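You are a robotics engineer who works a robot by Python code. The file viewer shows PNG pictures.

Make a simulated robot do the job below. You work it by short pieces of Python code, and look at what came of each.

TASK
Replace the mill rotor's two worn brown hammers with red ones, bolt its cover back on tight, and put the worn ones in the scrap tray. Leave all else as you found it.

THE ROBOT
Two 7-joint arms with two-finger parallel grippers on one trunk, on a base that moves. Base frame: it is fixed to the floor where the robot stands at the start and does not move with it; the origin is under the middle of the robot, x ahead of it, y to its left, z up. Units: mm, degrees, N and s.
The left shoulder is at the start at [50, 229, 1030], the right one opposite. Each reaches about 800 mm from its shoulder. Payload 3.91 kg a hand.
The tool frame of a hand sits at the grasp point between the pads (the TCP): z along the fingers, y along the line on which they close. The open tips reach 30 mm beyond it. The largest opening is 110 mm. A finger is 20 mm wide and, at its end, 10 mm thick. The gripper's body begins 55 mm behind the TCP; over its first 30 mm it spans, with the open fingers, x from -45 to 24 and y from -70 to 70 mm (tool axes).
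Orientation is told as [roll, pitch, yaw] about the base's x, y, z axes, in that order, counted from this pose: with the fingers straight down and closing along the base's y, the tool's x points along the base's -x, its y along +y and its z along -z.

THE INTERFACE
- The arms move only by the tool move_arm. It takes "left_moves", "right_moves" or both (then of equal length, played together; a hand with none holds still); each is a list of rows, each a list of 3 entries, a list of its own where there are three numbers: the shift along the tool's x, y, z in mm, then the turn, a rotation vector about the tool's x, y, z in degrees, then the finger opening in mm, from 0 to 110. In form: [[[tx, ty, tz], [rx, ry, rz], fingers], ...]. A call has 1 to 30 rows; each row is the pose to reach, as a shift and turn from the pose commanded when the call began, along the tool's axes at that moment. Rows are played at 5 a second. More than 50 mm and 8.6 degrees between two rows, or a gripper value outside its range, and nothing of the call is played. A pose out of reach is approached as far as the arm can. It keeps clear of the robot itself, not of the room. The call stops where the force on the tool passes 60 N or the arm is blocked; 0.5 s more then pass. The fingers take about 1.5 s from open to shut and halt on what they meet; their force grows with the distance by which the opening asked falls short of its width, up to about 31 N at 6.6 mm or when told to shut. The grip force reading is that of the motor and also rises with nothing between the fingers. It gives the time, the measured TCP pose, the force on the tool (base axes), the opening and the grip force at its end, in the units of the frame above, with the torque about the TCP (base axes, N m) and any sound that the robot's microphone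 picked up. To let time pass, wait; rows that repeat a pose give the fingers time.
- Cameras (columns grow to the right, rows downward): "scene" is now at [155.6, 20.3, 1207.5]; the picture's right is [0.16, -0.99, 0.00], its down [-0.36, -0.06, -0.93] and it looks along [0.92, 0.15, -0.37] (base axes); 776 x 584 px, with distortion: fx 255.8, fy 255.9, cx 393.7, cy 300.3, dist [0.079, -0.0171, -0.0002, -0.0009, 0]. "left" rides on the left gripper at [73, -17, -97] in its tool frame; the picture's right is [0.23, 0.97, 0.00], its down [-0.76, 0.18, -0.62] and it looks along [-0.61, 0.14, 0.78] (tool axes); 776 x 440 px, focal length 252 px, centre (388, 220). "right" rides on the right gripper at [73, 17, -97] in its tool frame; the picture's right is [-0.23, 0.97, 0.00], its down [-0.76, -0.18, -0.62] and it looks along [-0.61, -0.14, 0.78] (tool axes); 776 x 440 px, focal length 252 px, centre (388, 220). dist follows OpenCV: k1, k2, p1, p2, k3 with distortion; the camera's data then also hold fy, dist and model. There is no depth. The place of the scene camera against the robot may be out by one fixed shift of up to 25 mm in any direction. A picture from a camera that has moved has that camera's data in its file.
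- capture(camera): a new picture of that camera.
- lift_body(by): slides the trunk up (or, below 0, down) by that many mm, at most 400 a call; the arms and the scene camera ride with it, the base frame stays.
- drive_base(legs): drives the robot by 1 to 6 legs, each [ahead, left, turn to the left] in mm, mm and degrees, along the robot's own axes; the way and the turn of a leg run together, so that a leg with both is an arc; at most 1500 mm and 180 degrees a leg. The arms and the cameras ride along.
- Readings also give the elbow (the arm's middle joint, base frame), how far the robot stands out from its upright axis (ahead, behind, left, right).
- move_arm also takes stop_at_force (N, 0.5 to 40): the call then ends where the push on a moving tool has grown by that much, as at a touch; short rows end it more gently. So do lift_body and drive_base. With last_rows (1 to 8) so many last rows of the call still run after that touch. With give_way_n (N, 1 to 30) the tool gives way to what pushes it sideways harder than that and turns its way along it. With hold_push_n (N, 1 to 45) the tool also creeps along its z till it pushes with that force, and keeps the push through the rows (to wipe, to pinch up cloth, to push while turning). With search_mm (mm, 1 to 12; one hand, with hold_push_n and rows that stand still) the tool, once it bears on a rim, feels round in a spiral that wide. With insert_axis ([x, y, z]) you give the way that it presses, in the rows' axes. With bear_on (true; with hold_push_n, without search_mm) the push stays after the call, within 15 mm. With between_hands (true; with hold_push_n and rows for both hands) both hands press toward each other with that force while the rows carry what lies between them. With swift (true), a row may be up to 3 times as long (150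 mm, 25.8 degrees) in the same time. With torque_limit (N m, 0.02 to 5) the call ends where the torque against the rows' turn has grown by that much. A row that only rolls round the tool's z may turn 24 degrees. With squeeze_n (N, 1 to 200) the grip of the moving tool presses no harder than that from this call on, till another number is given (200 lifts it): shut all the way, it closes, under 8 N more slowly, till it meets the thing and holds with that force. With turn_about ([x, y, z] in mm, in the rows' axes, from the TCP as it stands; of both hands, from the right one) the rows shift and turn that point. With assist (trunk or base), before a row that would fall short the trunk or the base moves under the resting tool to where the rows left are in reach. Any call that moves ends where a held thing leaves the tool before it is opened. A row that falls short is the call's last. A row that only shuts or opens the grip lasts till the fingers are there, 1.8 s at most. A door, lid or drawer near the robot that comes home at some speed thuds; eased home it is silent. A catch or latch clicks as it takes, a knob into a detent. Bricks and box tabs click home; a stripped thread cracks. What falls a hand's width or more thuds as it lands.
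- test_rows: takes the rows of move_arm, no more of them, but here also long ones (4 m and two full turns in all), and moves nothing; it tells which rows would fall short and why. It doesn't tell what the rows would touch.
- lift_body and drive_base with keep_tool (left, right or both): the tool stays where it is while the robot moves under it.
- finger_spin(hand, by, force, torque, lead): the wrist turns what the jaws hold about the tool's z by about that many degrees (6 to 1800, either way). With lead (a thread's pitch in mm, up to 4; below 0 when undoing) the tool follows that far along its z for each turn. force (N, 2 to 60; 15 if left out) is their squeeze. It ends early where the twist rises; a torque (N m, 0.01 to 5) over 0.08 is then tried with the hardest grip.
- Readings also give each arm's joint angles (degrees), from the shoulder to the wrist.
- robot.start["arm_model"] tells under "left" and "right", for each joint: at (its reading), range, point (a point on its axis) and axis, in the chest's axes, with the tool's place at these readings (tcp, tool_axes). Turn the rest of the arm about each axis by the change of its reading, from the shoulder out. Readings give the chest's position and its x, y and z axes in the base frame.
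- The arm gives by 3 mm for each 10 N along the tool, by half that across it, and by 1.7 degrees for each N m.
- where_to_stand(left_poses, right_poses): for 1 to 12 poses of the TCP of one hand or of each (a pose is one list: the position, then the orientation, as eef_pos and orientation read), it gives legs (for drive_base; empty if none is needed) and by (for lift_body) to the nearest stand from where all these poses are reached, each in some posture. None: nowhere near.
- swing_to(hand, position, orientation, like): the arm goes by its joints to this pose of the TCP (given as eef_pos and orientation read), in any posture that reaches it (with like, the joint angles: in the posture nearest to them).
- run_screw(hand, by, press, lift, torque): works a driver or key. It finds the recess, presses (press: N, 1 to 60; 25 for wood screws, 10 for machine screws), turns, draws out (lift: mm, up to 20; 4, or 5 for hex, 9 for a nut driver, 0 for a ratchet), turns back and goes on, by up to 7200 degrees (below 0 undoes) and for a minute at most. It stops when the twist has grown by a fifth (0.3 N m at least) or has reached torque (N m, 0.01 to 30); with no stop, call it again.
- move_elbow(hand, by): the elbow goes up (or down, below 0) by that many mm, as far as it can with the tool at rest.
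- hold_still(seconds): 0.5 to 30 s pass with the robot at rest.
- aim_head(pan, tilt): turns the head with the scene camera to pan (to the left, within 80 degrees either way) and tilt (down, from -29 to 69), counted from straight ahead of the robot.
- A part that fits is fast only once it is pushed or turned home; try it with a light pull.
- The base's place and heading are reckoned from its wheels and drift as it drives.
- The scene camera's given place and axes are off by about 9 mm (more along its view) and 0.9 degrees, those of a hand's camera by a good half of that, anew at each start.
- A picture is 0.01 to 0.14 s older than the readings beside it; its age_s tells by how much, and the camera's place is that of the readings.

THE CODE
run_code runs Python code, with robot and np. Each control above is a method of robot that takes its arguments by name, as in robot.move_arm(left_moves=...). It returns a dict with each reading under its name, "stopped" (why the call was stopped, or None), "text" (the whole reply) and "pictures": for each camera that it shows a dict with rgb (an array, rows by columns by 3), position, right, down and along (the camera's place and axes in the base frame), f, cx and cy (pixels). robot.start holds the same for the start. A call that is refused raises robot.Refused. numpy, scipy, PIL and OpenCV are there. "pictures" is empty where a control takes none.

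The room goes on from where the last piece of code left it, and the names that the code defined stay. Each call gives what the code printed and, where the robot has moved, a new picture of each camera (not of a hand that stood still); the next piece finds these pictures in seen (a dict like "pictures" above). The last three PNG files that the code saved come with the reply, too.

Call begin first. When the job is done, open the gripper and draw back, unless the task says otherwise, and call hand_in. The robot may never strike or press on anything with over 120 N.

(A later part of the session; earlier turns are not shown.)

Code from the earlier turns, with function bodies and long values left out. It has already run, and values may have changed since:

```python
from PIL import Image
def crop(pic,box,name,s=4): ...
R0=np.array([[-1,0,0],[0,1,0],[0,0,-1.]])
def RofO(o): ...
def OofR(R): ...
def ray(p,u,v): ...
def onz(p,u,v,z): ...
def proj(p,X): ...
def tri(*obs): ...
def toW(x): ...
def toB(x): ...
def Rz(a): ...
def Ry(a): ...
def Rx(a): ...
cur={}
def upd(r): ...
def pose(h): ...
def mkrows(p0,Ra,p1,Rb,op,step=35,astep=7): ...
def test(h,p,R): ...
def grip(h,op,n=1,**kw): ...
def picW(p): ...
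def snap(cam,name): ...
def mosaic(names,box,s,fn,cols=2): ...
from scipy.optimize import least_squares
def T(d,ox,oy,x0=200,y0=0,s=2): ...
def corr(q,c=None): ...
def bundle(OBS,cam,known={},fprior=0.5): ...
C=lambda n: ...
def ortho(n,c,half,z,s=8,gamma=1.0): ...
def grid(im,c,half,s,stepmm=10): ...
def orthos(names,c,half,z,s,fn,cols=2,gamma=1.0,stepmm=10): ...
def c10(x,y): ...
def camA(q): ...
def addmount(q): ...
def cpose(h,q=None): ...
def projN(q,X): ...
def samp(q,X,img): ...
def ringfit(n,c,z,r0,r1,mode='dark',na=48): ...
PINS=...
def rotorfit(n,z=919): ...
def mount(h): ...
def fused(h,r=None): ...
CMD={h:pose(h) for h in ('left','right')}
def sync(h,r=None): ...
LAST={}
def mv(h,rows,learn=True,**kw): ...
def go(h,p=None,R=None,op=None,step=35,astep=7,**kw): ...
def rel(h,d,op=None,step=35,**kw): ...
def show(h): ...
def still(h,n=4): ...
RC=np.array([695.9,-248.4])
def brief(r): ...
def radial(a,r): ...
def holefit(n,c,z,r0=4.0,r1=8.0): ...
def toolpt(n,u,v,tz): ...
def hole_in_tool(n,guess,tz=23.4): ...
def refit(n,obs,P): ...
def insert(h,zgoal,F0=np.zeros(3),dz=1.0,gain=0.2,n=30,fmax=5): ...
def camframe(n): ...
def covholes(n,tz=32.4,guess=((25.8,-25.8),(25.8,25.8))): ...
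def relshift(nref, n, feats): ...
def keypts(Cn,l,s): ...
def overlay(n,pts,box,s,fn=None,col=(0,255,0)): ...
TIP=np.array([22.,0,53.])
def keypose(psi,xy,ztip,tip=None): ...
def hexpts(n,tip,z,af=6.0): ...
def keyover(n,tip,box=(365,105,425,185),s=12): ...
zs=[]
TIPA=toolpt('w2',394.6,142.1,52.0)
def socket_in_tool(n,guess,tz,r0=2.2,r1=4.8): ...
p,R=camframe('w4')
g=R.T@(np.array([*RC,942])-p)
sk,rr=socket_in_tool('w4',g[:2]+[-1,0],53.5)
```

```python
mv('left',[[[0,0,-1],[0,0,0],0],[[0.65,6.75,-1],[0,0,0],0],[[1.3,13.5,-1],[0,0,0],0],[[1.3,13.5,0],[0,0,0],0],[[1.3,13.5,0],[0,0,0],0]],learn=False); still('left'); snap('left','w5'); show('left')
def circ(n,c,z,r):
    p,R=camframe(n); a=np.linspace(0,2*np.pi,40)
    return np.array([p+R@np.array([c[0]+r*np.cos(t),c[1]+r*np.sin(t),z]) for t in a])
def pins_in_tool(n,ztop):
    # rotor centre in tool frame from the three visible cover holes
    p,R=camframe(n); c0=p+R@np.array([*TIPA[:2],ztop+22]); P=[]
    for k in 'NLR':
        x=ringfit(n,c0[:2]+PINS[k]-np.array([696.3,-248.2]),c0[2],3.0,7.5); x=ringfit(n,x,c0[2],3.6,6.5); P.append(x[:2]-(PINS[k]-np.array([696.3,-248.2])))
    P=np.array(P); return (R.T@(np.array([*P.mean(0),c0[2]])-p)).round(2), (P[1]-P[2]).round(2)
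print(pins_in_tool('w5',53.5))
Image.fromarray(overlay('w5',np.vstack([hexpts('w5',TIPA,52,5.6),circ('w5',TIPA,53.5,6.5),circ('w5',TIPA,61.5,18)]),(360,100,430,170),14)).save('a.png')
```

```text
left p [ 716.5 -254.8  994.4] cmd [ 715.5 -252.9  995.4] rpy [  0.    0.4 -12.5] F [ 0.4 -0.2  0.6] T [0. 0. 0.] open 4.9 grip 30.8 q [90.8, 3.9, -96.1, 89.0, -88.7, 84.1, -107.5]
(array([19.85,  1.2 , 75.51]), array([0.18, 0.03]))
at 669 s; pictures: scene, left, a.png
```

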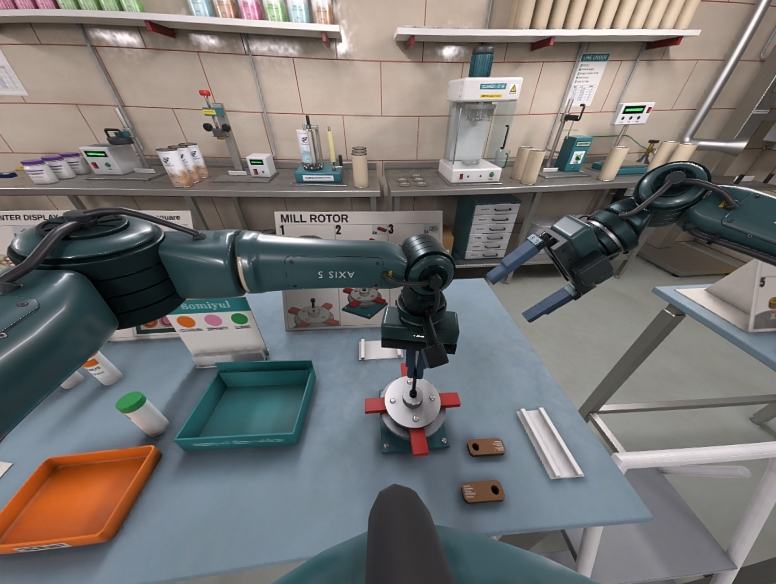

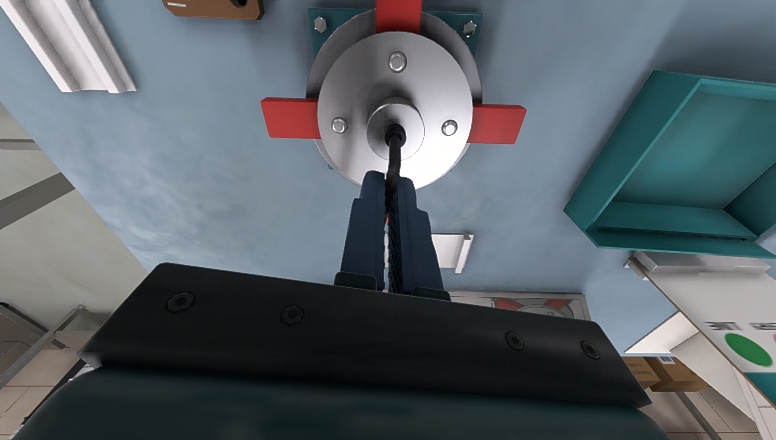

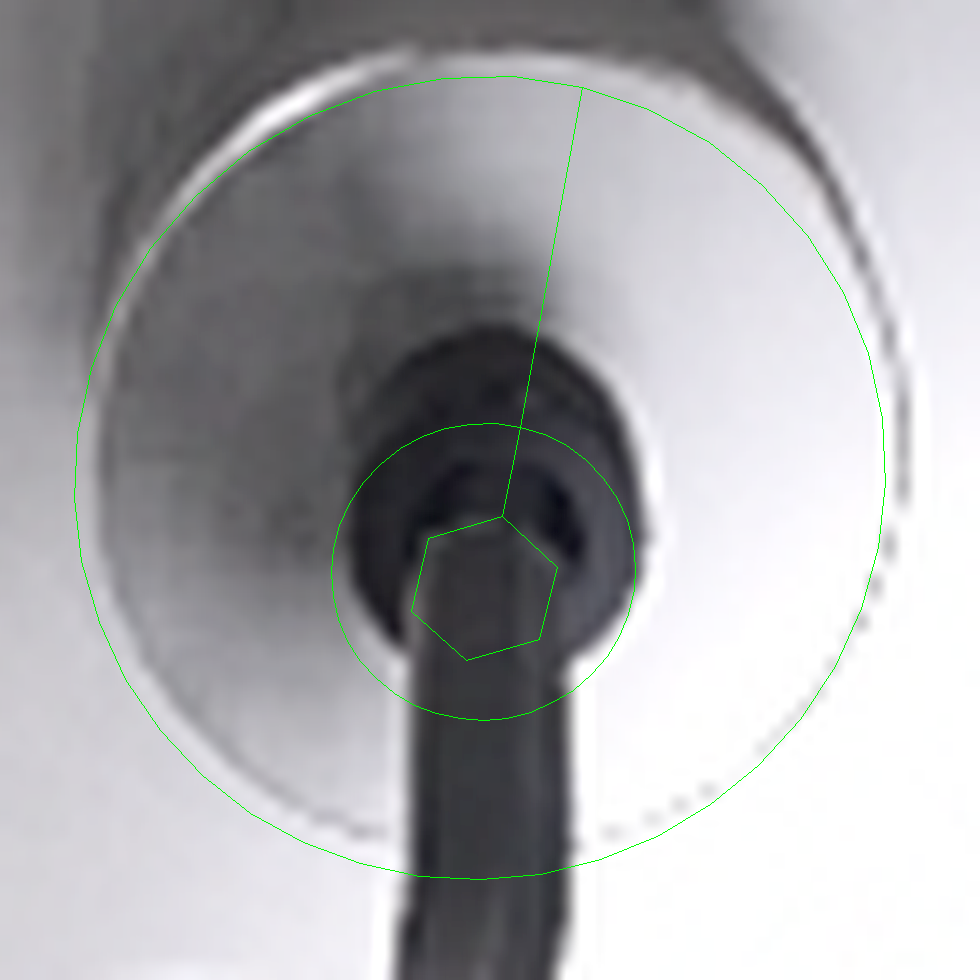

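```python
for i in range(4):
    snap('left','w6'); c,e=pins_in_tool('w6',53.5); d=c[:2]-TIPA[:2]; print(c,e,d.round(2))
    if np.linalg.norm(d)<0.25: break
    mv('left',[[[d[0]*0.9,d[1]*0.9,0],[0,0,0],0]]*4,learn=False)
Image.fromarray(overlay('w6',np.vstack([hexpts('w6',TIPA,52,5.6),circ('w6',TIPA,53.5,6.5),circ('w6',TIPA,61.5,18)]),(360,100,430,170),10)).save('a.png')
print(still('left'))
for i in range(7):
    mv('left',[[[0,0,1],[0,0,0],0]]*5,learn=False); F=toW(cur['left_force']); print(round(CMD['left'][0][2],1),LAST['left'][0].round(1),F.round(1),toW(cur['left_wrist_torque']).round(2))
    if F[2]>3.5: break
snap('left','w7'); Image.fromarray(keyover('w7',TIPA)).save('b.png')
```

```text
[19.85  1.2  75.51] [0.19 0.03] [1.16 0.39]
[17.68  0.33 75.49] [ 0.14 -0.02] [-1.01 -0.48]
[19.35  0.1  75.51] [0.03 0.07] [ 0.66 -0.71]
[18.18  0.28 75.5 ] [0.09 0.11] [-0.51 -0.53]
(array([ 0.0524468 , -0.21736912, -0.3       ]), array([ 0.02398642,  0.01498838, -0.02      ]))
994.4 [ 716.2 -252.8  993.3] [0.3 1.3 0.4] [0.01 0.04 0.01]
993.4 [ 716.2 -252.9  993.3] [ 0.4 -1.5  2.7] [-0.    0.04  0.02]
992.4 [ 716.2 -252.9  993.3] [ 0.1 -0.1  4.6] [0.06 0.09 0.  ]
at 677 s; pictures: scene, a.png, b.png
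```

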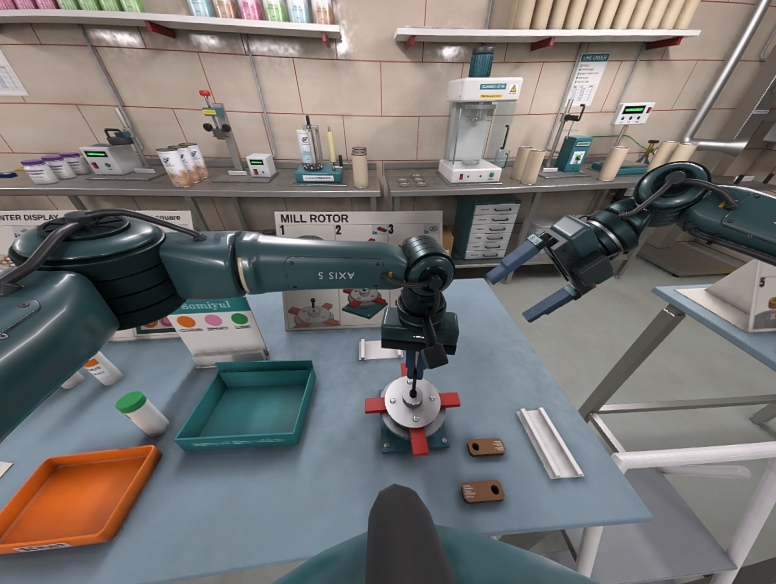

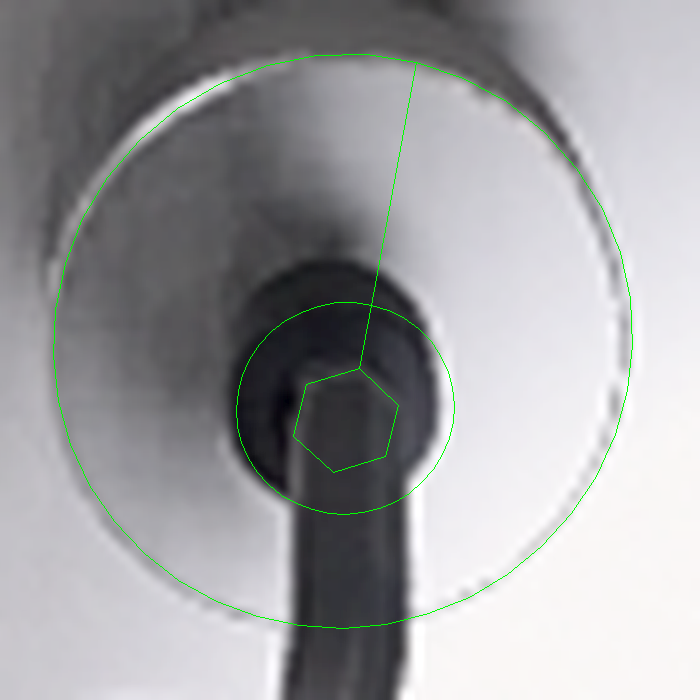

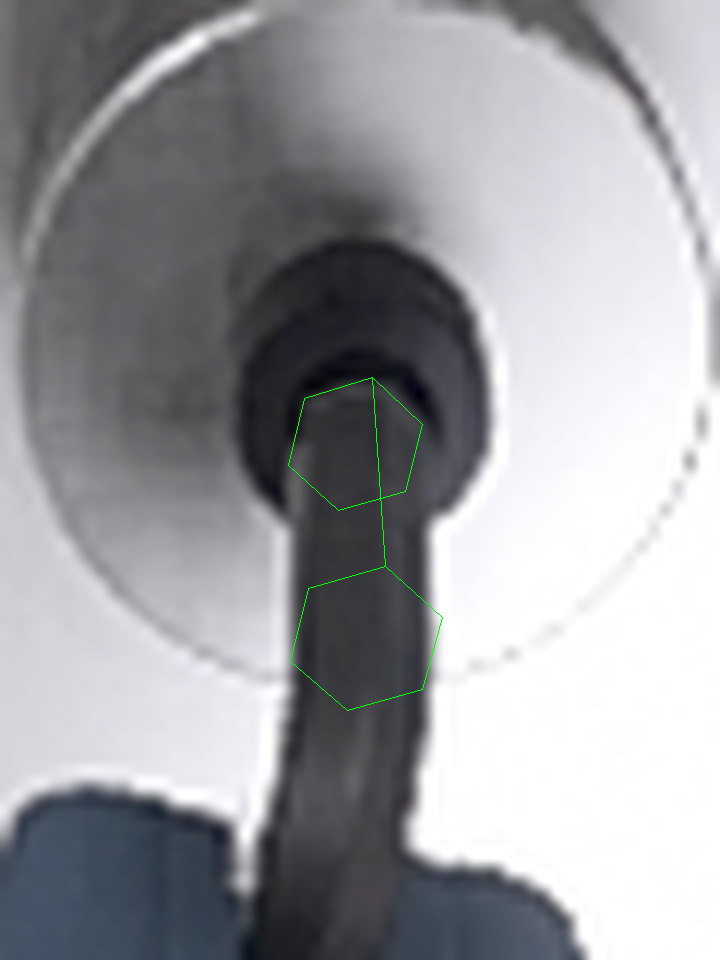

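```python
def st(tag=''):
    F,Tq=still('left',3); R=CMD['left'][1]
    print(tag,'cmd',CMD['left'][0].round(1),'p',LAST['left'][0].round(1),'yaw %.1f'%OofR(LAST['left'][1])[2],'Ftool',(R.T@F).round(1),'Ttool',(R.T@Tq).round(2),cur['left_opening']); return R.T@F,R.T@Tq
def about_tip(seq,tip=None):
    # seq: (dx,dy,dz,deg about tool z) for the key's tip
    tip=np.array([19.5,0.4,52.]) if tip is None else tip
    rows=[]
    for dx,dy,dz,a in seq:
        rows.append([(np.array([dx,dy,dz])+tip-Rz(a)@tip).tolist(),[0,0,a],0])
    return rows
mv('left',about_tip([(0.5,0,0,0),(1.0,0.1,0,0),(1.0,0.1,0,0)]),learn=False); st('x+1')
snap('left','w8'); Image.fromarray(keyover('w8',TIPA)).save('b.png')
```

```text
x+1 cmd [ 714.  -253.7  992.4] p [ 716.1 -252.7  991.6] yaw -12.5 Ftool [ 0.5 -0.3  0.8] Ttool [0.01 0.03 0.  ] 4.9
at 678 s; pictures: scene, b.png
```

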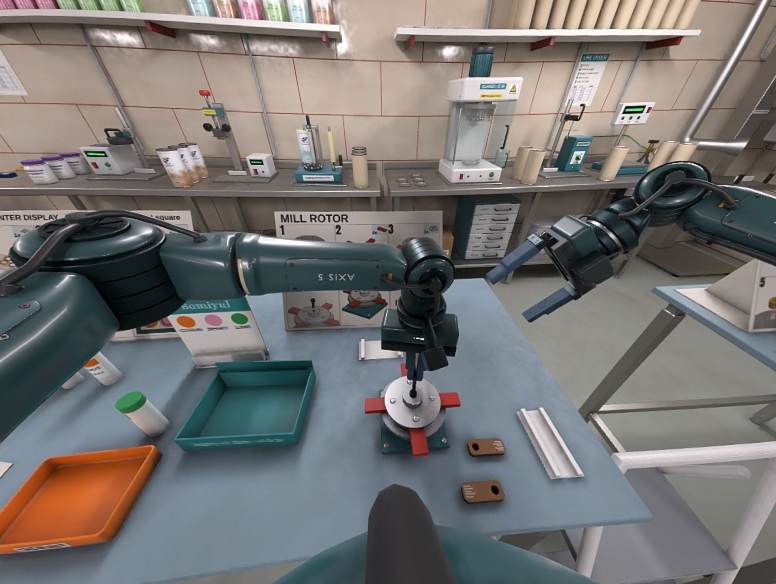

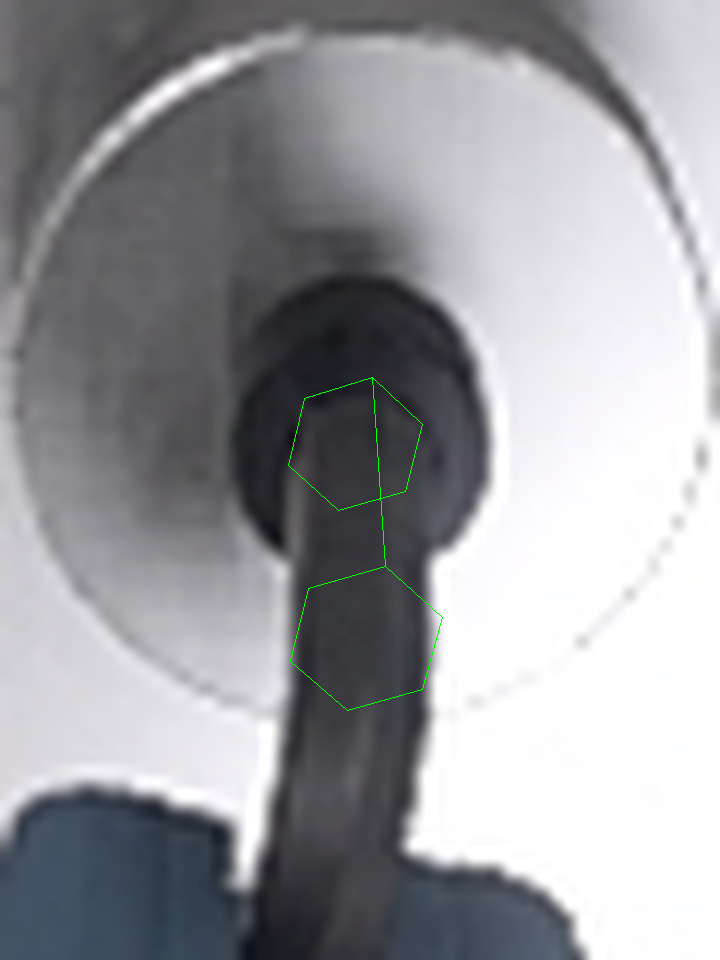

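```python
for i in range(8):
    mv('left',about_tip([(0,0,0.8,0)]*2),learn=False); F,Tq=st(i)
    if F[2]<-4.5: break
snap('left','w9'); Image.fromarray(keyover('w9',TIPA)).save('b.png')
```

```text
0 cmd [ 714.  -253.7  991.6] p [ 716.1 -253.1  991.6] yaw -12.6 Ftool [0.9 2.6 0.5] Ttool [-0.09  0.02 -0.01] 4.9
1 cmd [ 714.  -253.7  990.8] p [ 715.7 -253.1  990.5] yaw -12.6 Ftool [ 0.1  0.3 -0.1] Ttool [-0.01  0.02  0.03] 4.9
2 cmd [ 714.  -253.7  990. ] p [ 715.  -253.9  988.7] yaw -12.6 Ftool [ 1.   2.5 -1.1] Ttool [-0.11  0.06  0.09] 4.9
3 cmd [ 714.  -253.7  989.2] p [ 714.9 -253.1  988. ] yaw -12.6 Ftool [-0.4  1.1 -2. ] Ttool [-0.05 -0.    0.04] 4.9
4 cmd [ 714.  -253.7  988.4] p [ 714.7 -253.   988. ] yaw -12.6 Ftool [-2.4 -0.3 -2. ] Ttool [-0.01 -0.05 -0.01] 4.9
5 cmd [ 714.  -253.7  987.6] p [ 714.7 -253.   988. ] yaw -12.6 Ftool [-2.4  1.5 -3.7] Ttool [-0.02 -0.03 -0.01] 4.9
6 cmd [ 714.  -253.7  986.8] p [ 714.7 -253.   988. ] yaw -12.6 Ftool [-2.8  0.8 -6.6] Ttool [-0.    0.04 -0.03] 4.9
at 687 s; pictures: scene, b.png
```

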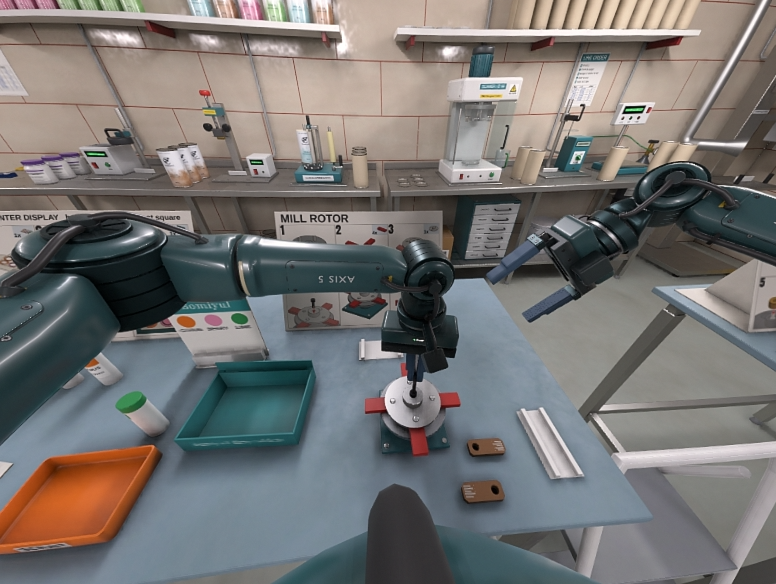

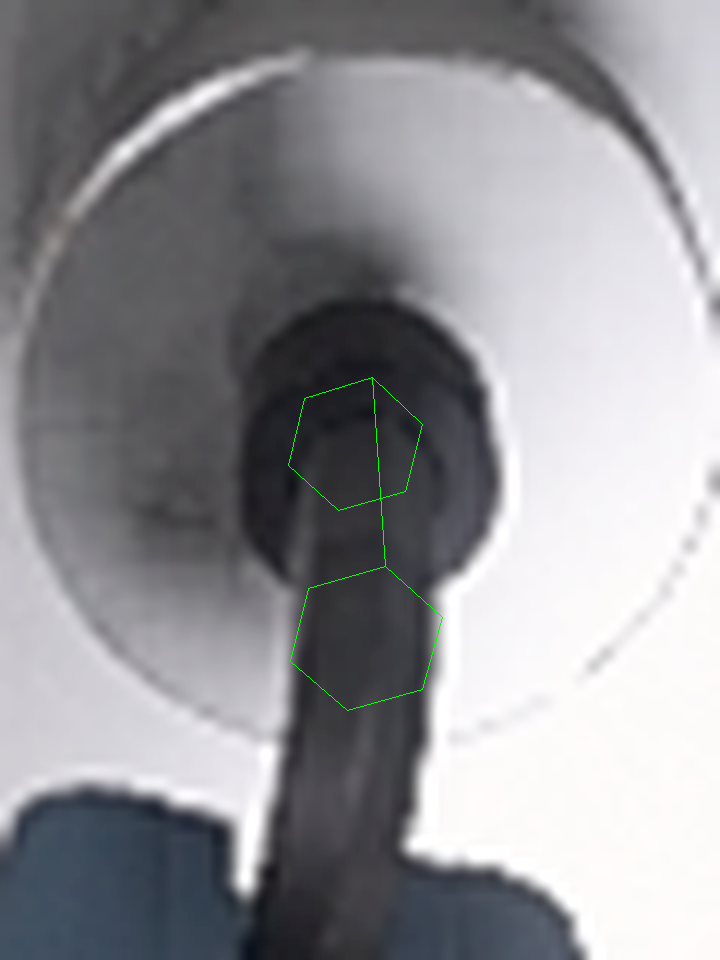

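```python
def tq(F,Tq,b=19.5): return -(Tq[2]-(b*F[1]-0.4*F[0])/1000)
mv('left',about_tip([(-0.4,0,-0.3,0)]*2),learn=False); F,Tq=st('start')
LOG=[]
for i in range(12):
    lat=np.clip(np.where(np.abs(F[:2])>2,F[:2]*0.12,0),-0.5,0.5)
    r=mv('left',about_tip([(lat[0]/2,lat[1]/2,0,1.5),(lat[0],lat[1],0,3)]),learn=False); F,Tq=st(i); t_=tq(F,Tq); LOG.append((OofR(LAST['left'][1])[2],t_)); print('   torque %.2f'%t_,[l for l in r['text'].split('\n') if 'sound' in l or 'heard' in l])
    if t_>0.6 or cur['left_opening']>6.5: break
snap('left','w10'); Image.fromarray(keyover('w10',TIPA)).save('b.png')
```

```text
start cmd [ 714.4 -253.8  987.1] p [ 714.9 -253.   987.9] yaw -12.6 Ftool [-0.7 -0.  -5.1] Ttool [ 0.01  0.06 -0.03] 4.9
0 cmd [ 714.1 -254.8  987.1] p [ 714.6 -254.2  987.6] yaw -15.8 Ftool [ 3.1  0.9 -3.1] Ttool [-0.    0.15 -0.06] 4.9
   torque 0.08 []
1 cmd [ 713.4 -255.7  987.1] p [ 714.5 -255.5  988.1] yaw -18.4 Ftool [ 0.3  1.6 -4. ] Ttool [ 0.01 -0.01 -0.07] 4.9
   torque 0.10 []
2 cmd [ 713.  -256.6  987.1] p [ 713.9 -256.9  988.6] yaw -21.4 Ftool [ 0.8  1.  -5. ] Ttool [ 0.    0.01 -0.14] 4.9
   torque 0.16 []
3 cmd [ 712.6 -257.5  987.1] p [ 714.4 -257.   989.2] yaw -24.8 Ftool [ 0.6  2.  -4. ] Ttool [ 0.    0.01 -0.11] 4.9
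   torque 0.15 []
4 cmd [ 712.3 -258.2  987.1] p [ 714.2 -257.7  988.5] yaw -27.4 Ftool [ 0.9  0.8 -3.9] Ttool [-0.   -0.01 -0.15] 4.9
   torque 0.16 []
5 cmd [ 711.7 -259.1  987.1] p [ 711.9 -258.   988.5] yaw -30.3 Ftool [ 2.   1.8 -4.6] Ttool [ 0.04 -0.08 -0.1 ] 4.9
   torque 0.13 []
6 cmd [ 711.2 -260.   987.1] p [ 712.3 -258.8  989.6] yaw -33.2 Ftool [ 0.8  1.8 -4.9] Ttool [-0.03 -0.05 -0.18] 4.9
   torque 0.22 []
7 cmd [ 710.6 -260.8  987.1] p [ 711.6 -259.1  988. ] yaw -36.3 Ftool [ 5.4  2.1 -4.9] Ttool [ 0.01 -0.02 -0.19] 4.9
   torque 0.23 []
8 cmd [ 709.7 -261.1  987.1] p [ 711.3 -260.   989. ] yaw -39.2 Ftool [ 1.6  1.9 -4.8] Ttool [-0.05 -0.01 -0.17] 4.7
   torque 0.21 []
9 cmd [ 709.  -261.8  987.1] p [ 710.2 -260.8  988.7] yaw -42.3 Ftool [ 2.4  1.4 -4.2] Ttool [-0.03 -0.07 -0.21] 4.7
   torque 0.24 []
10 cmd [ 708.  -262.3  987.1] p [ 708.7 -261.   989.3] yaw -45.1 Ftool [ 2.7  0.8 -3.7] Ttool [ 0.05  0.02 -0.28] 4.7
   torque 0.29 []
11 cmd [ 707.  -262.8  987.1] p [ 709.6 -262.6  988.6] yaw -48.1 Ftool [ 0.6  2.5 -4.8] Ttool [ 0.04 -0.09 -0.28] 4.7
   torque 0.33 []
at 705 s; pictures: scene, left, b.png
```

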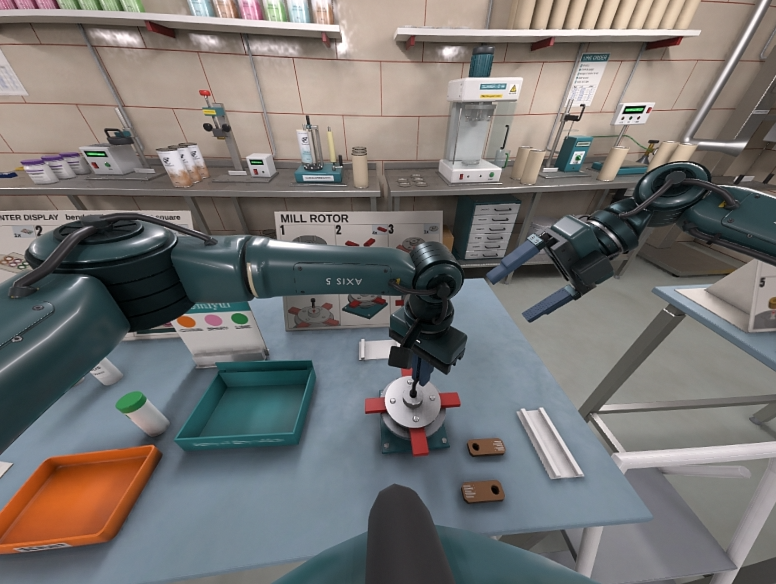

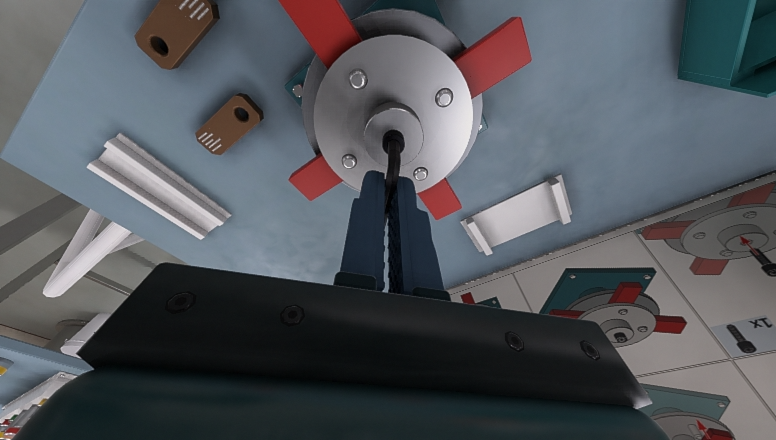

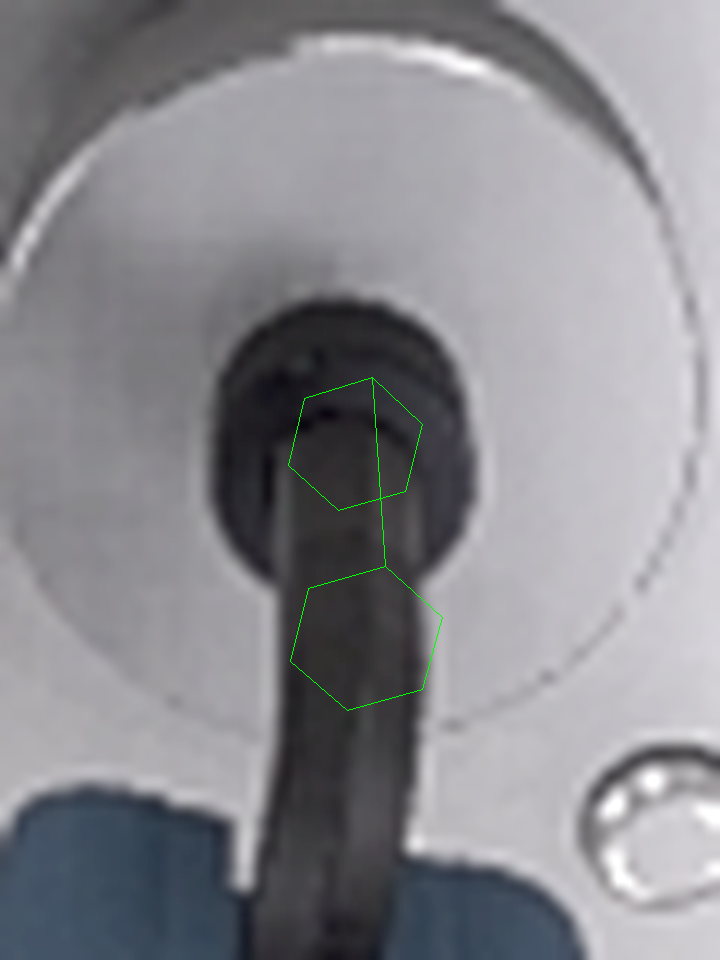

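```python
def turn_steps(n,tmax,b=19.5,da=3,omax=6.5):
    global F,Tq
    tip=np.array([b,0.4,52.])
    for i in range(n):
        if cur['left_joint angles'][6]<-166: print('wrist end'); break
        lat=np.clip(np.where(np.abs(F[:2])>3,F[:2]*0.1,0),-0.5,0.5)
        r=mv('left',about_tip([(lat[0]/2,lat[1]/2,0,da/2),(lat[0],lat[1],0,da)],tip),learn=False); F,Tq=st(i); t_=tq(F,Tq,b); LOG.append((OofR(LAST['left'][1])[2],t_))
        print('   torque %.2f'%t_,[l for l in r['text'].split('\n') if 'sound' in l or 'heard' in l or 'stop' in l])
        if t_>tmax or cur['left_opening']>omax or r['stopped']: break
turn_steps(8,0.7)
snap('left','w11'); Image.fromarray(keyover('w11',TIPA)).save('b.png')
```

```text
0 cmd [ 706.2 -263.4  987.1] p [ 707.1 -262.5  990.6] yaw -51.2 Ftool [ 1.2  2.8 -4.9] Ttool [-0.01  0.02 -0.28] 4.7
   torque 0.33 []
1 cmd [ 705.4 -264.   987.1] p [ 706.1 -263.5  988.8] yaw -54.1 Ftool [ 1.   2.1 -5.6] Ttool [ 0.02  0.13 -0.29] 4.7
   torque 0.33 []
2 cmd [ 704.6 -264.6  987.1] p [ 707.4 -263.7  989.3] yaw -57.2 Ftool [ 1.8  1.9 -6.5] Ttool [ 0.04  0.08 -0.31] 4.7
   torque 0.35 []
3 cmd [ 703.7 -265.1  987.1] p [ 705.7 -265.3  989. ] yaw -59.9 Ftool [ 1.   1.4 -5.4] Ttool [ 0.05  0.07 -0.32] 4.7
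   torque 0.35 []
4 cmd [ 702.8 -265.5  987.1] p [ 705.1 -264.8  988.4] yaw -63.0 Ftool [-1.   3.6 -5.3] Ttool [-0.03  0.07 -0.35] 4.7
   torque 0.42 []
5 cmd [ 702.1 -265.8  987.1] p [ 704.  -264.6  988.4] yaw -65.9 Ftool [ 0.3  2.2 -4.4] Ttool [ 0.04  0.15 -0.38] 4.7
   torque 0.42 []
6 cmd [ 701.2 -266.1  987.1] p [ 701.4 -266.7  988.6] yaw -68.7 Ftool [-0.3  2.8 -5. ] Ttool [ 0.01  0.05 -0.37] 4.7
   torque 0.42 []
7 cmd [ 700.2 -266.4  987.1] p [ 702.2 -266.1  988.6] yaw -71.7 Ftool [-1.5  1.  -5.2] Ttool [ 0.05  0.06 -0.45] 4.8
   torque 0.47 []
at 715 s; pictures: scene, left, b.png
```

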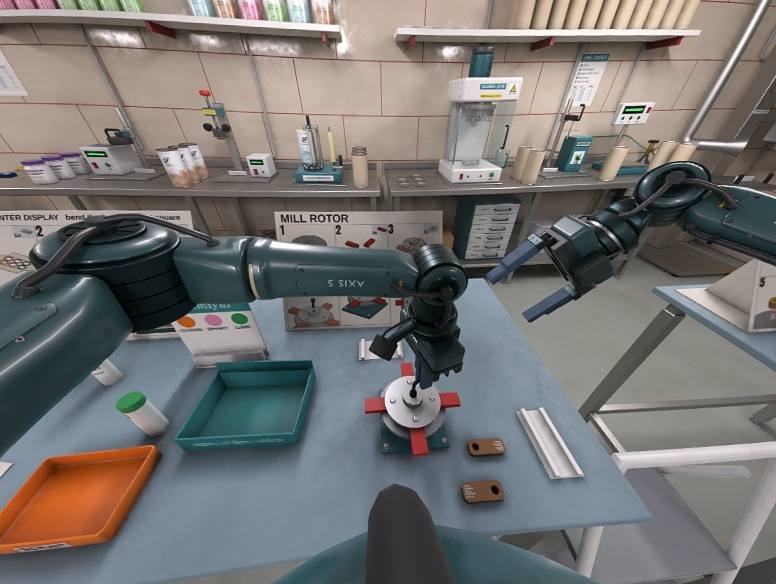

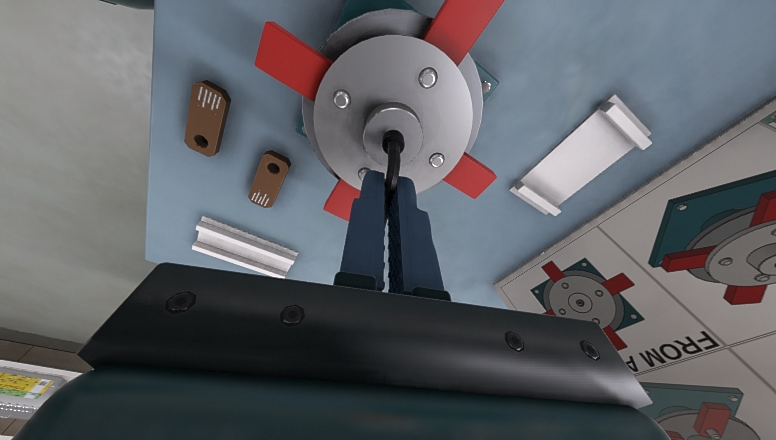

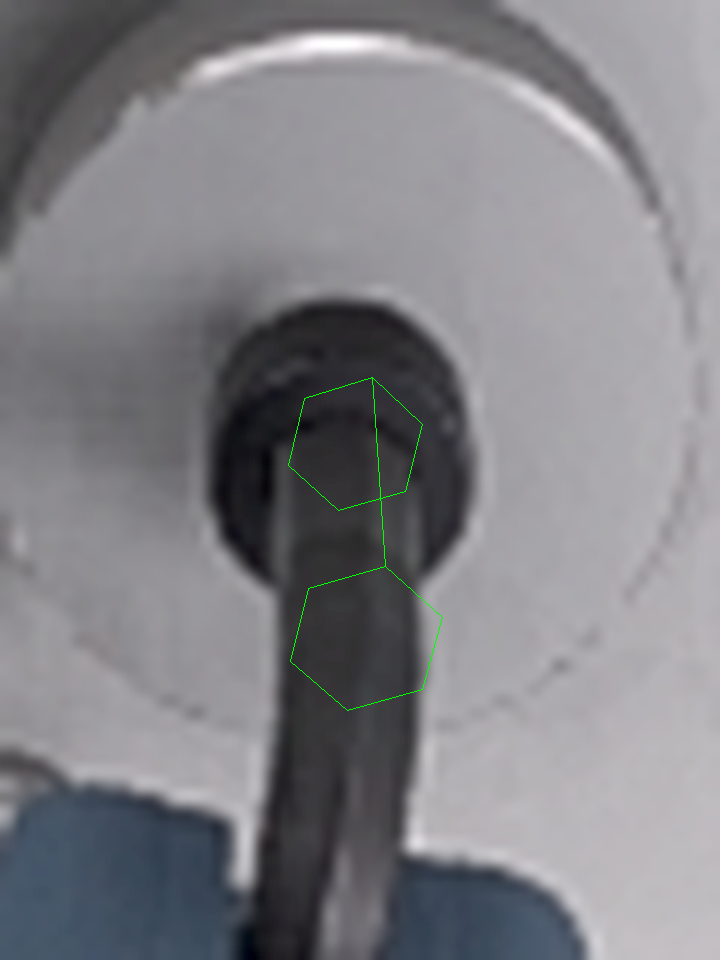

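```python
for i in range(4):
    mv('left',about_tip([(0,0,-0.3,-1),(0,0,-0.3,-2)]),learn=False); F,Tq=st('back'); print(round(tq(F,Tq),2))
    if abs(tq(F,Tq))<0.05 and i>=2: break
psi=OofR(LAST['left'][1])[2]; print(psi)
mv('left',about_tip([(0,0,-z,0) for z in (1,2,3,4,5,6,7,9,12,15)]),learn=False); st('up'); sync('left')
TIP=np.array([19.5,0.4,52.])
for a in (60,120,180):
    go('left',*keypose(psi+a,RC,952))
go('left',*keypose(psi+180,RC+Rz(psi+180)[:2,:2]@np.array([0,-13]),946)); go('left',*keypose(psi+180,RC+Rz(psi+180)[:2,:2]@np.array([0,-13]),943.5)); still('left'); show('left'); snap('left','w12')
Image.fromarray(overlay('w12',hexpts('w12',TIPA,52,5.6),(375,115,435,175),14)).save('a.png')
```

```text
back cmd [ 700.9 -266.2  987.4] p [ 702.3 -266.1  988.6] yaw -70.5 Ftool [ 1.   0.6 -4.8] Ttool [ 0.05  0.05 -0.18] 4.7
0.19
back cmd [ 701.5 -266.   987.7] p [ 704.2 -265.3  989.7] yaw -68.7 Ftool [ 1.  -0.6 -5.2] Ttool [ 0.01  0.13 -0.03] 4.8
0.02
back cmd [ 702.1 -265.8  988. ] p [ 704.5 -265.2  989.7] yaw -66.9 Ftool [ 0.  -0.  -2.1] Ttool [-0.01  0.03 -0.  ] 4.8
-0.0
-66.89999999999999
up cmd [ 702.2 -265.8 1003. ] p [ 703.6 -266.5 1003.1] yaw -66.9 Ftool [-0.1  0.4  0.8] Ttool [-0.03  0.02 -0.02] 4.8
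left p [ 701.5 -226.   997.3] cmd [ 700.8 -225.3  995.8] rpy [2.00e-01 1.00e-01 1.13e+02] F [ 0.6  0.4 -1.2] T [0.04 0.01 0.02] open 4.8 grip 31.3 q [93.8, 9.5, -98.1, 97.5, -87.0, 82.0, 20.8]
at 731 s; pictures: scene, left, a.png
```

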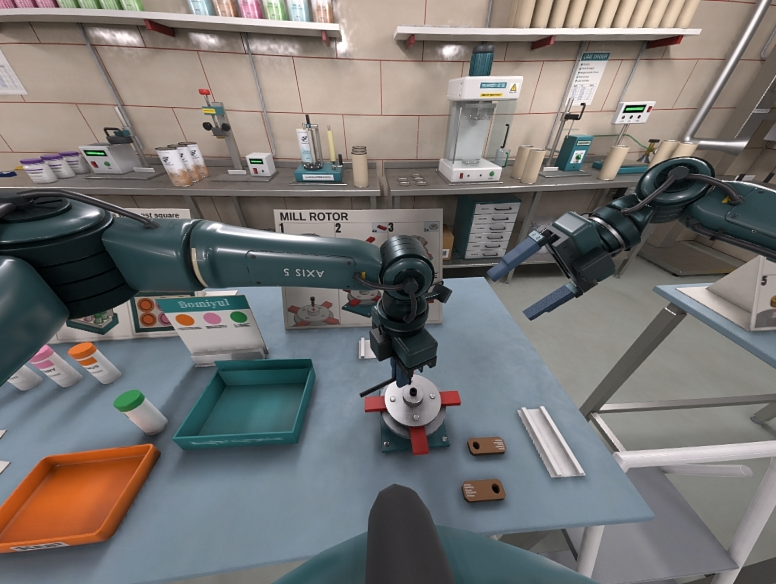

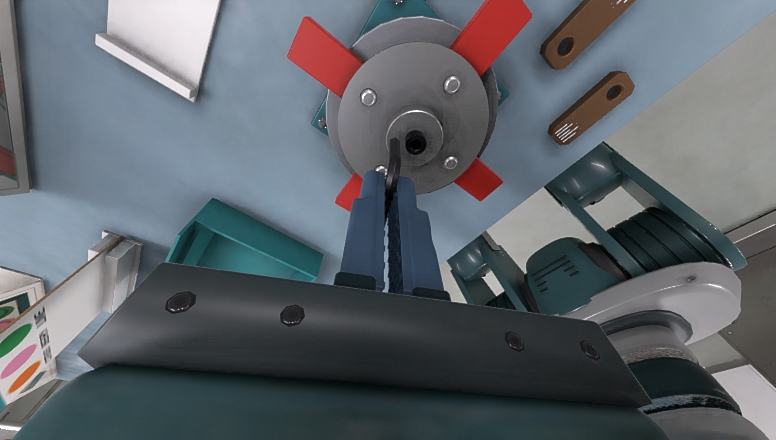

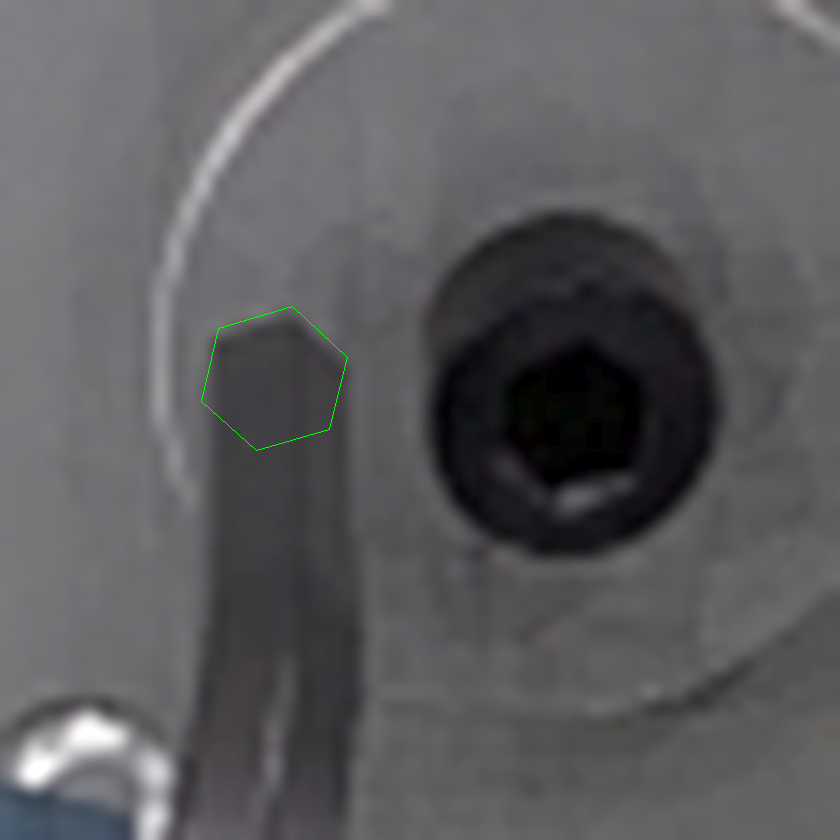

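```python
sk=toolpt('w12',375+573/14,115+415/14,53.5); d=sk-TIPA; print(sk,d)
mv('left',about_tip([(0,0,-1,-1),(d[0]/2,d[1]/2,-1,-2),(d[0],d[1],-1,-2.5),(d[0],d[1],0,-2.5),(d[0],d[1],0,-2.5),(d[0],d[1],0,-2.5)]),learn=False)
def pins4(n,ztop,keys='NFLR'):
    p,R=camframe(n); c0=p+R@np.array([*TIPA[:2],ztop+22]); P=[]
    for k in keys:
        x=ringfit(n,c0[:2]+PINS[k]-np.array([696.3,-248.2]),c0[2],3.0,7.5); x=ringfit(n,x,c0[2],3.6,6.5); P.append(x[:2]-(PINS[k]-np.array([696.3,-248.2])))
    P=np.array(P); return (R.T@(np.array([*P.mean(0),c0[2]])-p)).round(2), P.std(0).round(2)
snap('left','w13'); c,e=pins4('w13',53.5); print(c,e,c[:2]-TIPA[:2])
for i in range(4):
    mv('left',about_tip([(0,0,1,0)]*2),learn=False); F,Tq=st(i)
    if F[2]<-3: break
snap('left','w14'); print(pins4('w14',52)); Image.fromarray(np.hstack([keyover('w13',TIPA),keyover('w14',TIPA)])).save('b.png')
```

```text
[19.42503718 13.91381721 53.5       ] [ 0.73901511 13.10198137  1.5       ]
[17.45  0.51 75.5 ] [0.17 0.19] [-1.23602206 -0.30183584]
0 cmd [ 688.2 -231.5  994.8] p [ 685.7 -231.6  993.4] yaw 115.6 Ftool [-0.  -0.   0.3] Ttool [ 0.03 -0.02  0.03] 4.8
1 cmd [ 688.2 -231.5  993.8] p [ 687.1 -230.2  993.7] yaw 115.6 Ftool [ 0.1 -0.7 -0.6] Ttool [0.03 0.02 0.01] 4.8
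2 cmd [ 688.2 -231.5  992.8] p [ 688.  -231.1  991.2] yaw 115.6 Ftool [1.3 0.3 0.7] Ttool [0.04 0.   0.  ] 4.8
3 cmd [ 688.2 -231.5  991.8] p [ 686.6 -230.3  990. ] yaw 115.6 Ftool [0.4 0.3 0.1] Ttool [0.02 0.03 0.  ] 4.8
(array([17.11,  0.95, 74.  ]), array([0.53, 0.61]))
at 738 s; pictures: scene, left, b.png
```

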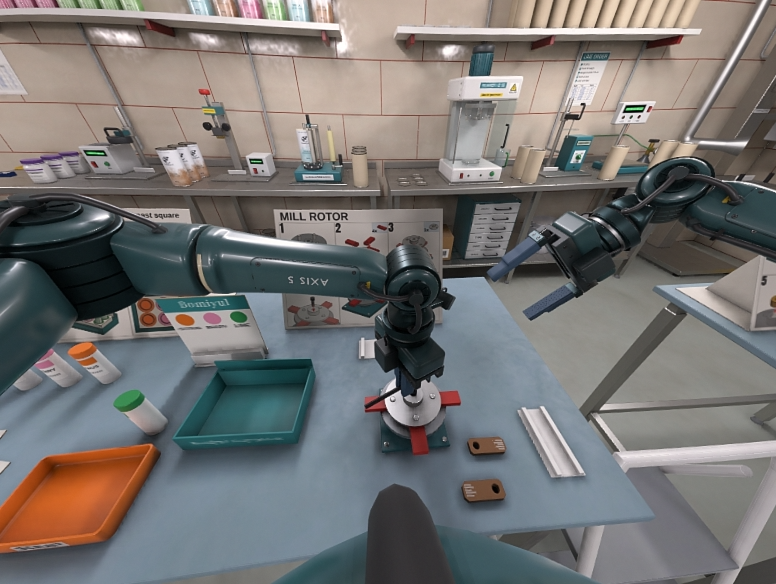

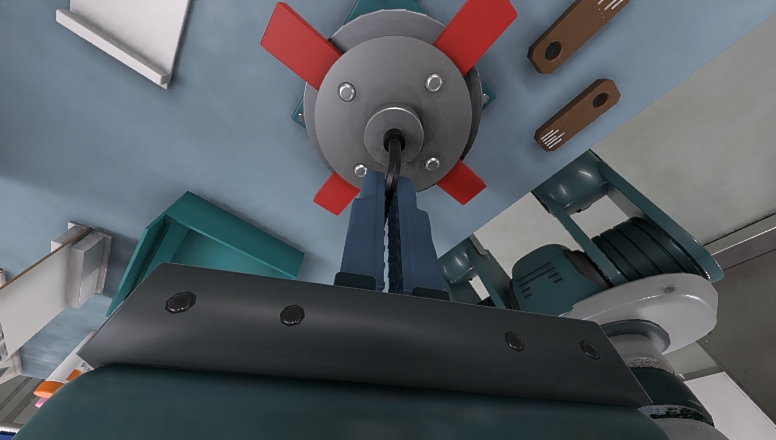

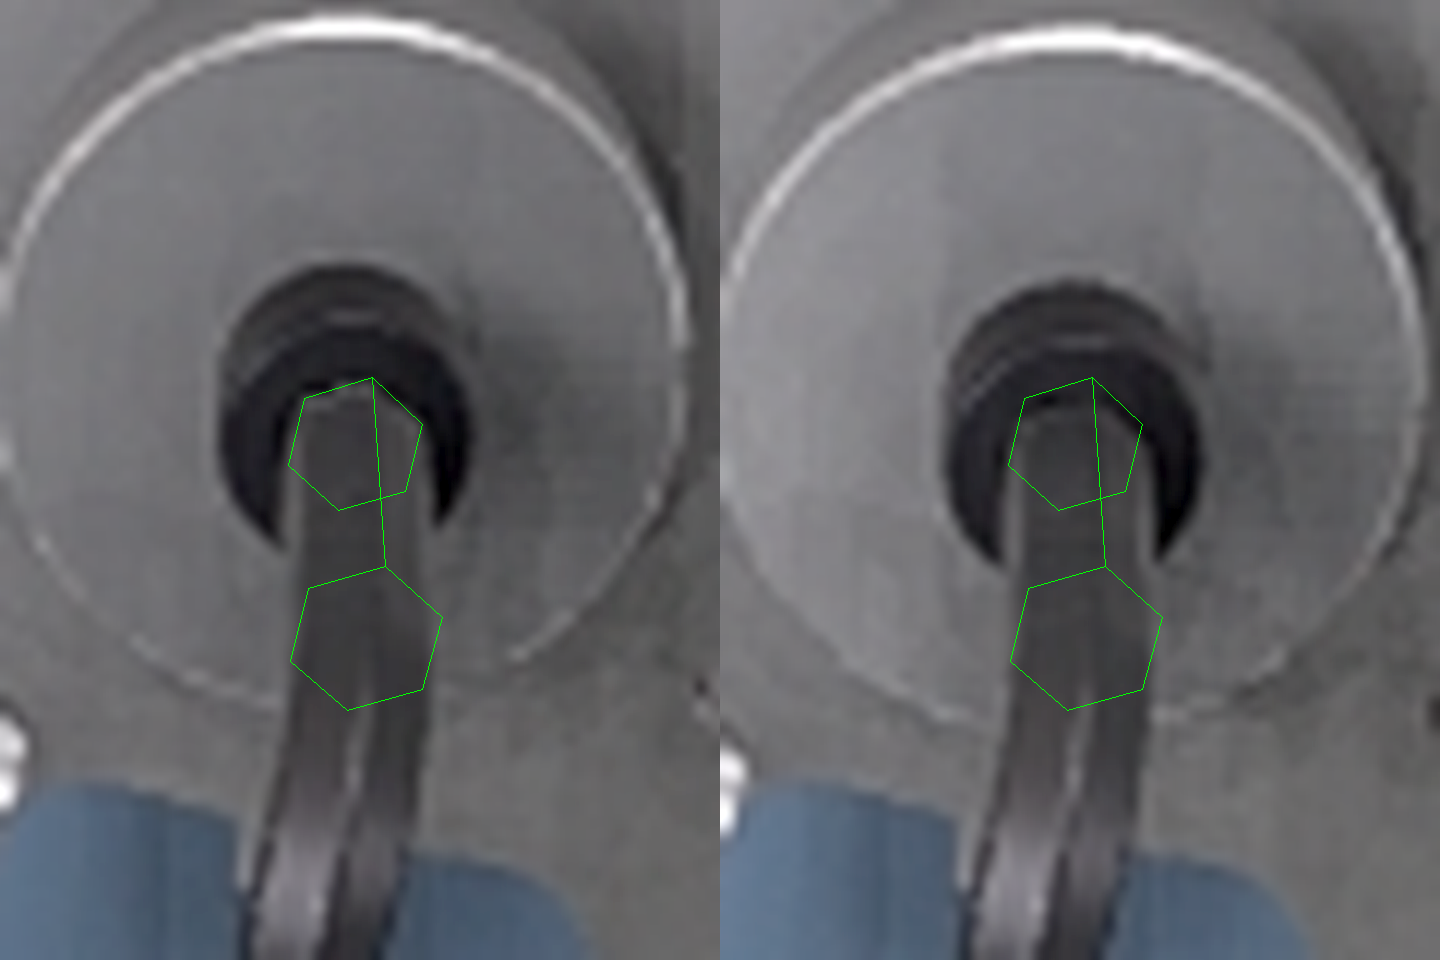

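```python
for i in range(6):
    mv('left',about_tip([(0,0,0.8,0)]*2),learn=False); F,Tq=st(i)
    if F[2]<-4.0: break
LOG.append(None)
turn_steps(16,0.95,da=4,omax=6.0)
snap('left','w15'); Image.fromarray(keyover('w15',TIPA)).save('b.png')
```

```text
0 cmd [ 688.2 -231.5  991. ] p [ 688.4 -230.7  991. ] yaw 115.5 Ftool [ 2.3  1.  -1.8] Ttool [-0.06  0.12  0.02] 4.8
1 cmd [ 688.2 -231.5  990.2] p [ 688.4 -230.7  990.9] yaw 115.7 Ftool [ 2.7  1.4 -0.2] Ttool [-0.04  0.13  0.  ] 4.8
2 cmd [ 688.2 -231.5  989.4] p [ 687.1 -230.9  989.6] yaw 115.6 Ftool [ 0.3  0.7 -1.2] Ttool [-0.03  0.04  0.01] 4.8
3 cmd [ 688.2 -231.5  988.6] p [ 687.1 -230.9  989.6] yaw 115.6 Ftool [-0.2 -0.1 -0.5] Ttool [-0.02  0.05 -0.01] 4.8
4 cmd [ 688.2 -231.5  987.8] p [ 687.1 -230.9  989.5] yaw 115.6 Ftool [ 0.  -0.9 -2.7] Ttool [ 0.03  0.01 -0.01] 4.8
5 cmd [ 688.2 -231.5  987. ] p [ 687.  -230.9  989.4] yaw 115.6 Ftool [-0.2 -0.3 -4.9] Ttool [ 0.04  0.07 -0.03] 4.8
0 cmd [ 689.5 -231.   987. ] p [ 689.4 -229.7  988.1] yaw 111.7 Ftool [ 0.4  0.8 -4.7] Ttool [-0.06  0.04 -0.01] 4.8
   torque 0.03 []
1 cmd [ 690.8 -230.5  987. ] p [ 689.8 -229.8  988.1] yaw 108.4 Ftool [-0.1  2.6 -7.1] Ttool [ 0.06  0.09 -0.34] 4.8
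   torque 0.39 []
2 cmd [ 692.1 -230.2  987. ] p [ 691.5 -230.2  988.2] yaw 104.3 Ftool [-0.1  3.8 -5. ] Ttool [ 0.05  0.01 -0.44] 4.9
   torque 0.52 []
3 cmd [ 693. -230.  987.] p [ 691.1 -229.9  989.4] yaw 100.3 Ftool [-0.1  2.3 -5. ] Ttool [ 0.04  0.11 -0.47] 4.9
   torque 0.52 []
4 cmd [ 694.4 -229.9  987. ] p [ 691.4 -229.6  988.1] yaw 96.4 Ftool [-0.8  2.3 -5.4] Ttool [ 0.01  0.01 -0.41] 4.9
   torque 0.45 []
5 cmd [ 695.8 -229.8  987. ] p [ 693.9 -229.9  989.8] yaw 92.6 Ftool [ 0.1  2.4 -4.7] Ttool [ 0.03  0.08 -0.49] 4.9
   torque 0.54 []
6 cmd [ 697.1 -229.9  987. ] p [ 695.1 -229.8  989. ] yaw 88.6 Ftool [ 0.8  3.8 -6. ] Ttool [-0.04 -0.04 -0.5 ] 5.1
   torque 0.57 []
7 cmd [ 698.1 -230.   987. ] p [ 696.1 -230.7  988.4] yaw 84.4 Ftool [ 0.2  4.8 -5.6] Ttool [-0.03  0.04 -0.53] 5.1
   torque 0.62 []
8 cmd [ 699.  -230.2  987. ] p [ 698.8 -230.2  989. ] yaw 80.7 Ftool [ 2.8  1.9 -1.1] Ttool [ 0.03  0.19 -0.61] 5.1
   torque 0.65 []
9 cmd [ 700.3 -230.5  987. ] p [ 699.2 -228.9  989. ] yaw 77.0 Ftool [-0.3  1.8 -5.2] Ttool [-0.03  0.07 -0.63] 5.7
   torque 0.67 []
10 cmd [ 701.6 -230.9  987. ] p [ 700.4 -230.1  989.2] yaw 72.8 Ftool [ 0.8  1.4 -4.6] Ttool [-0.07  0.1  -0.65] 5.4
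   torque 0.68 []
11 cmd [ 702.8 -231.4  987. ] p [ 701.  -230.7  988.8] yaw 68.9 Ftool [-1.   5.6 -6.2] Ttool [-0.07  0.07 -0.62] 6.1
   torque 0.73 []
at 762 s; pictures: scene, left, b.png
```

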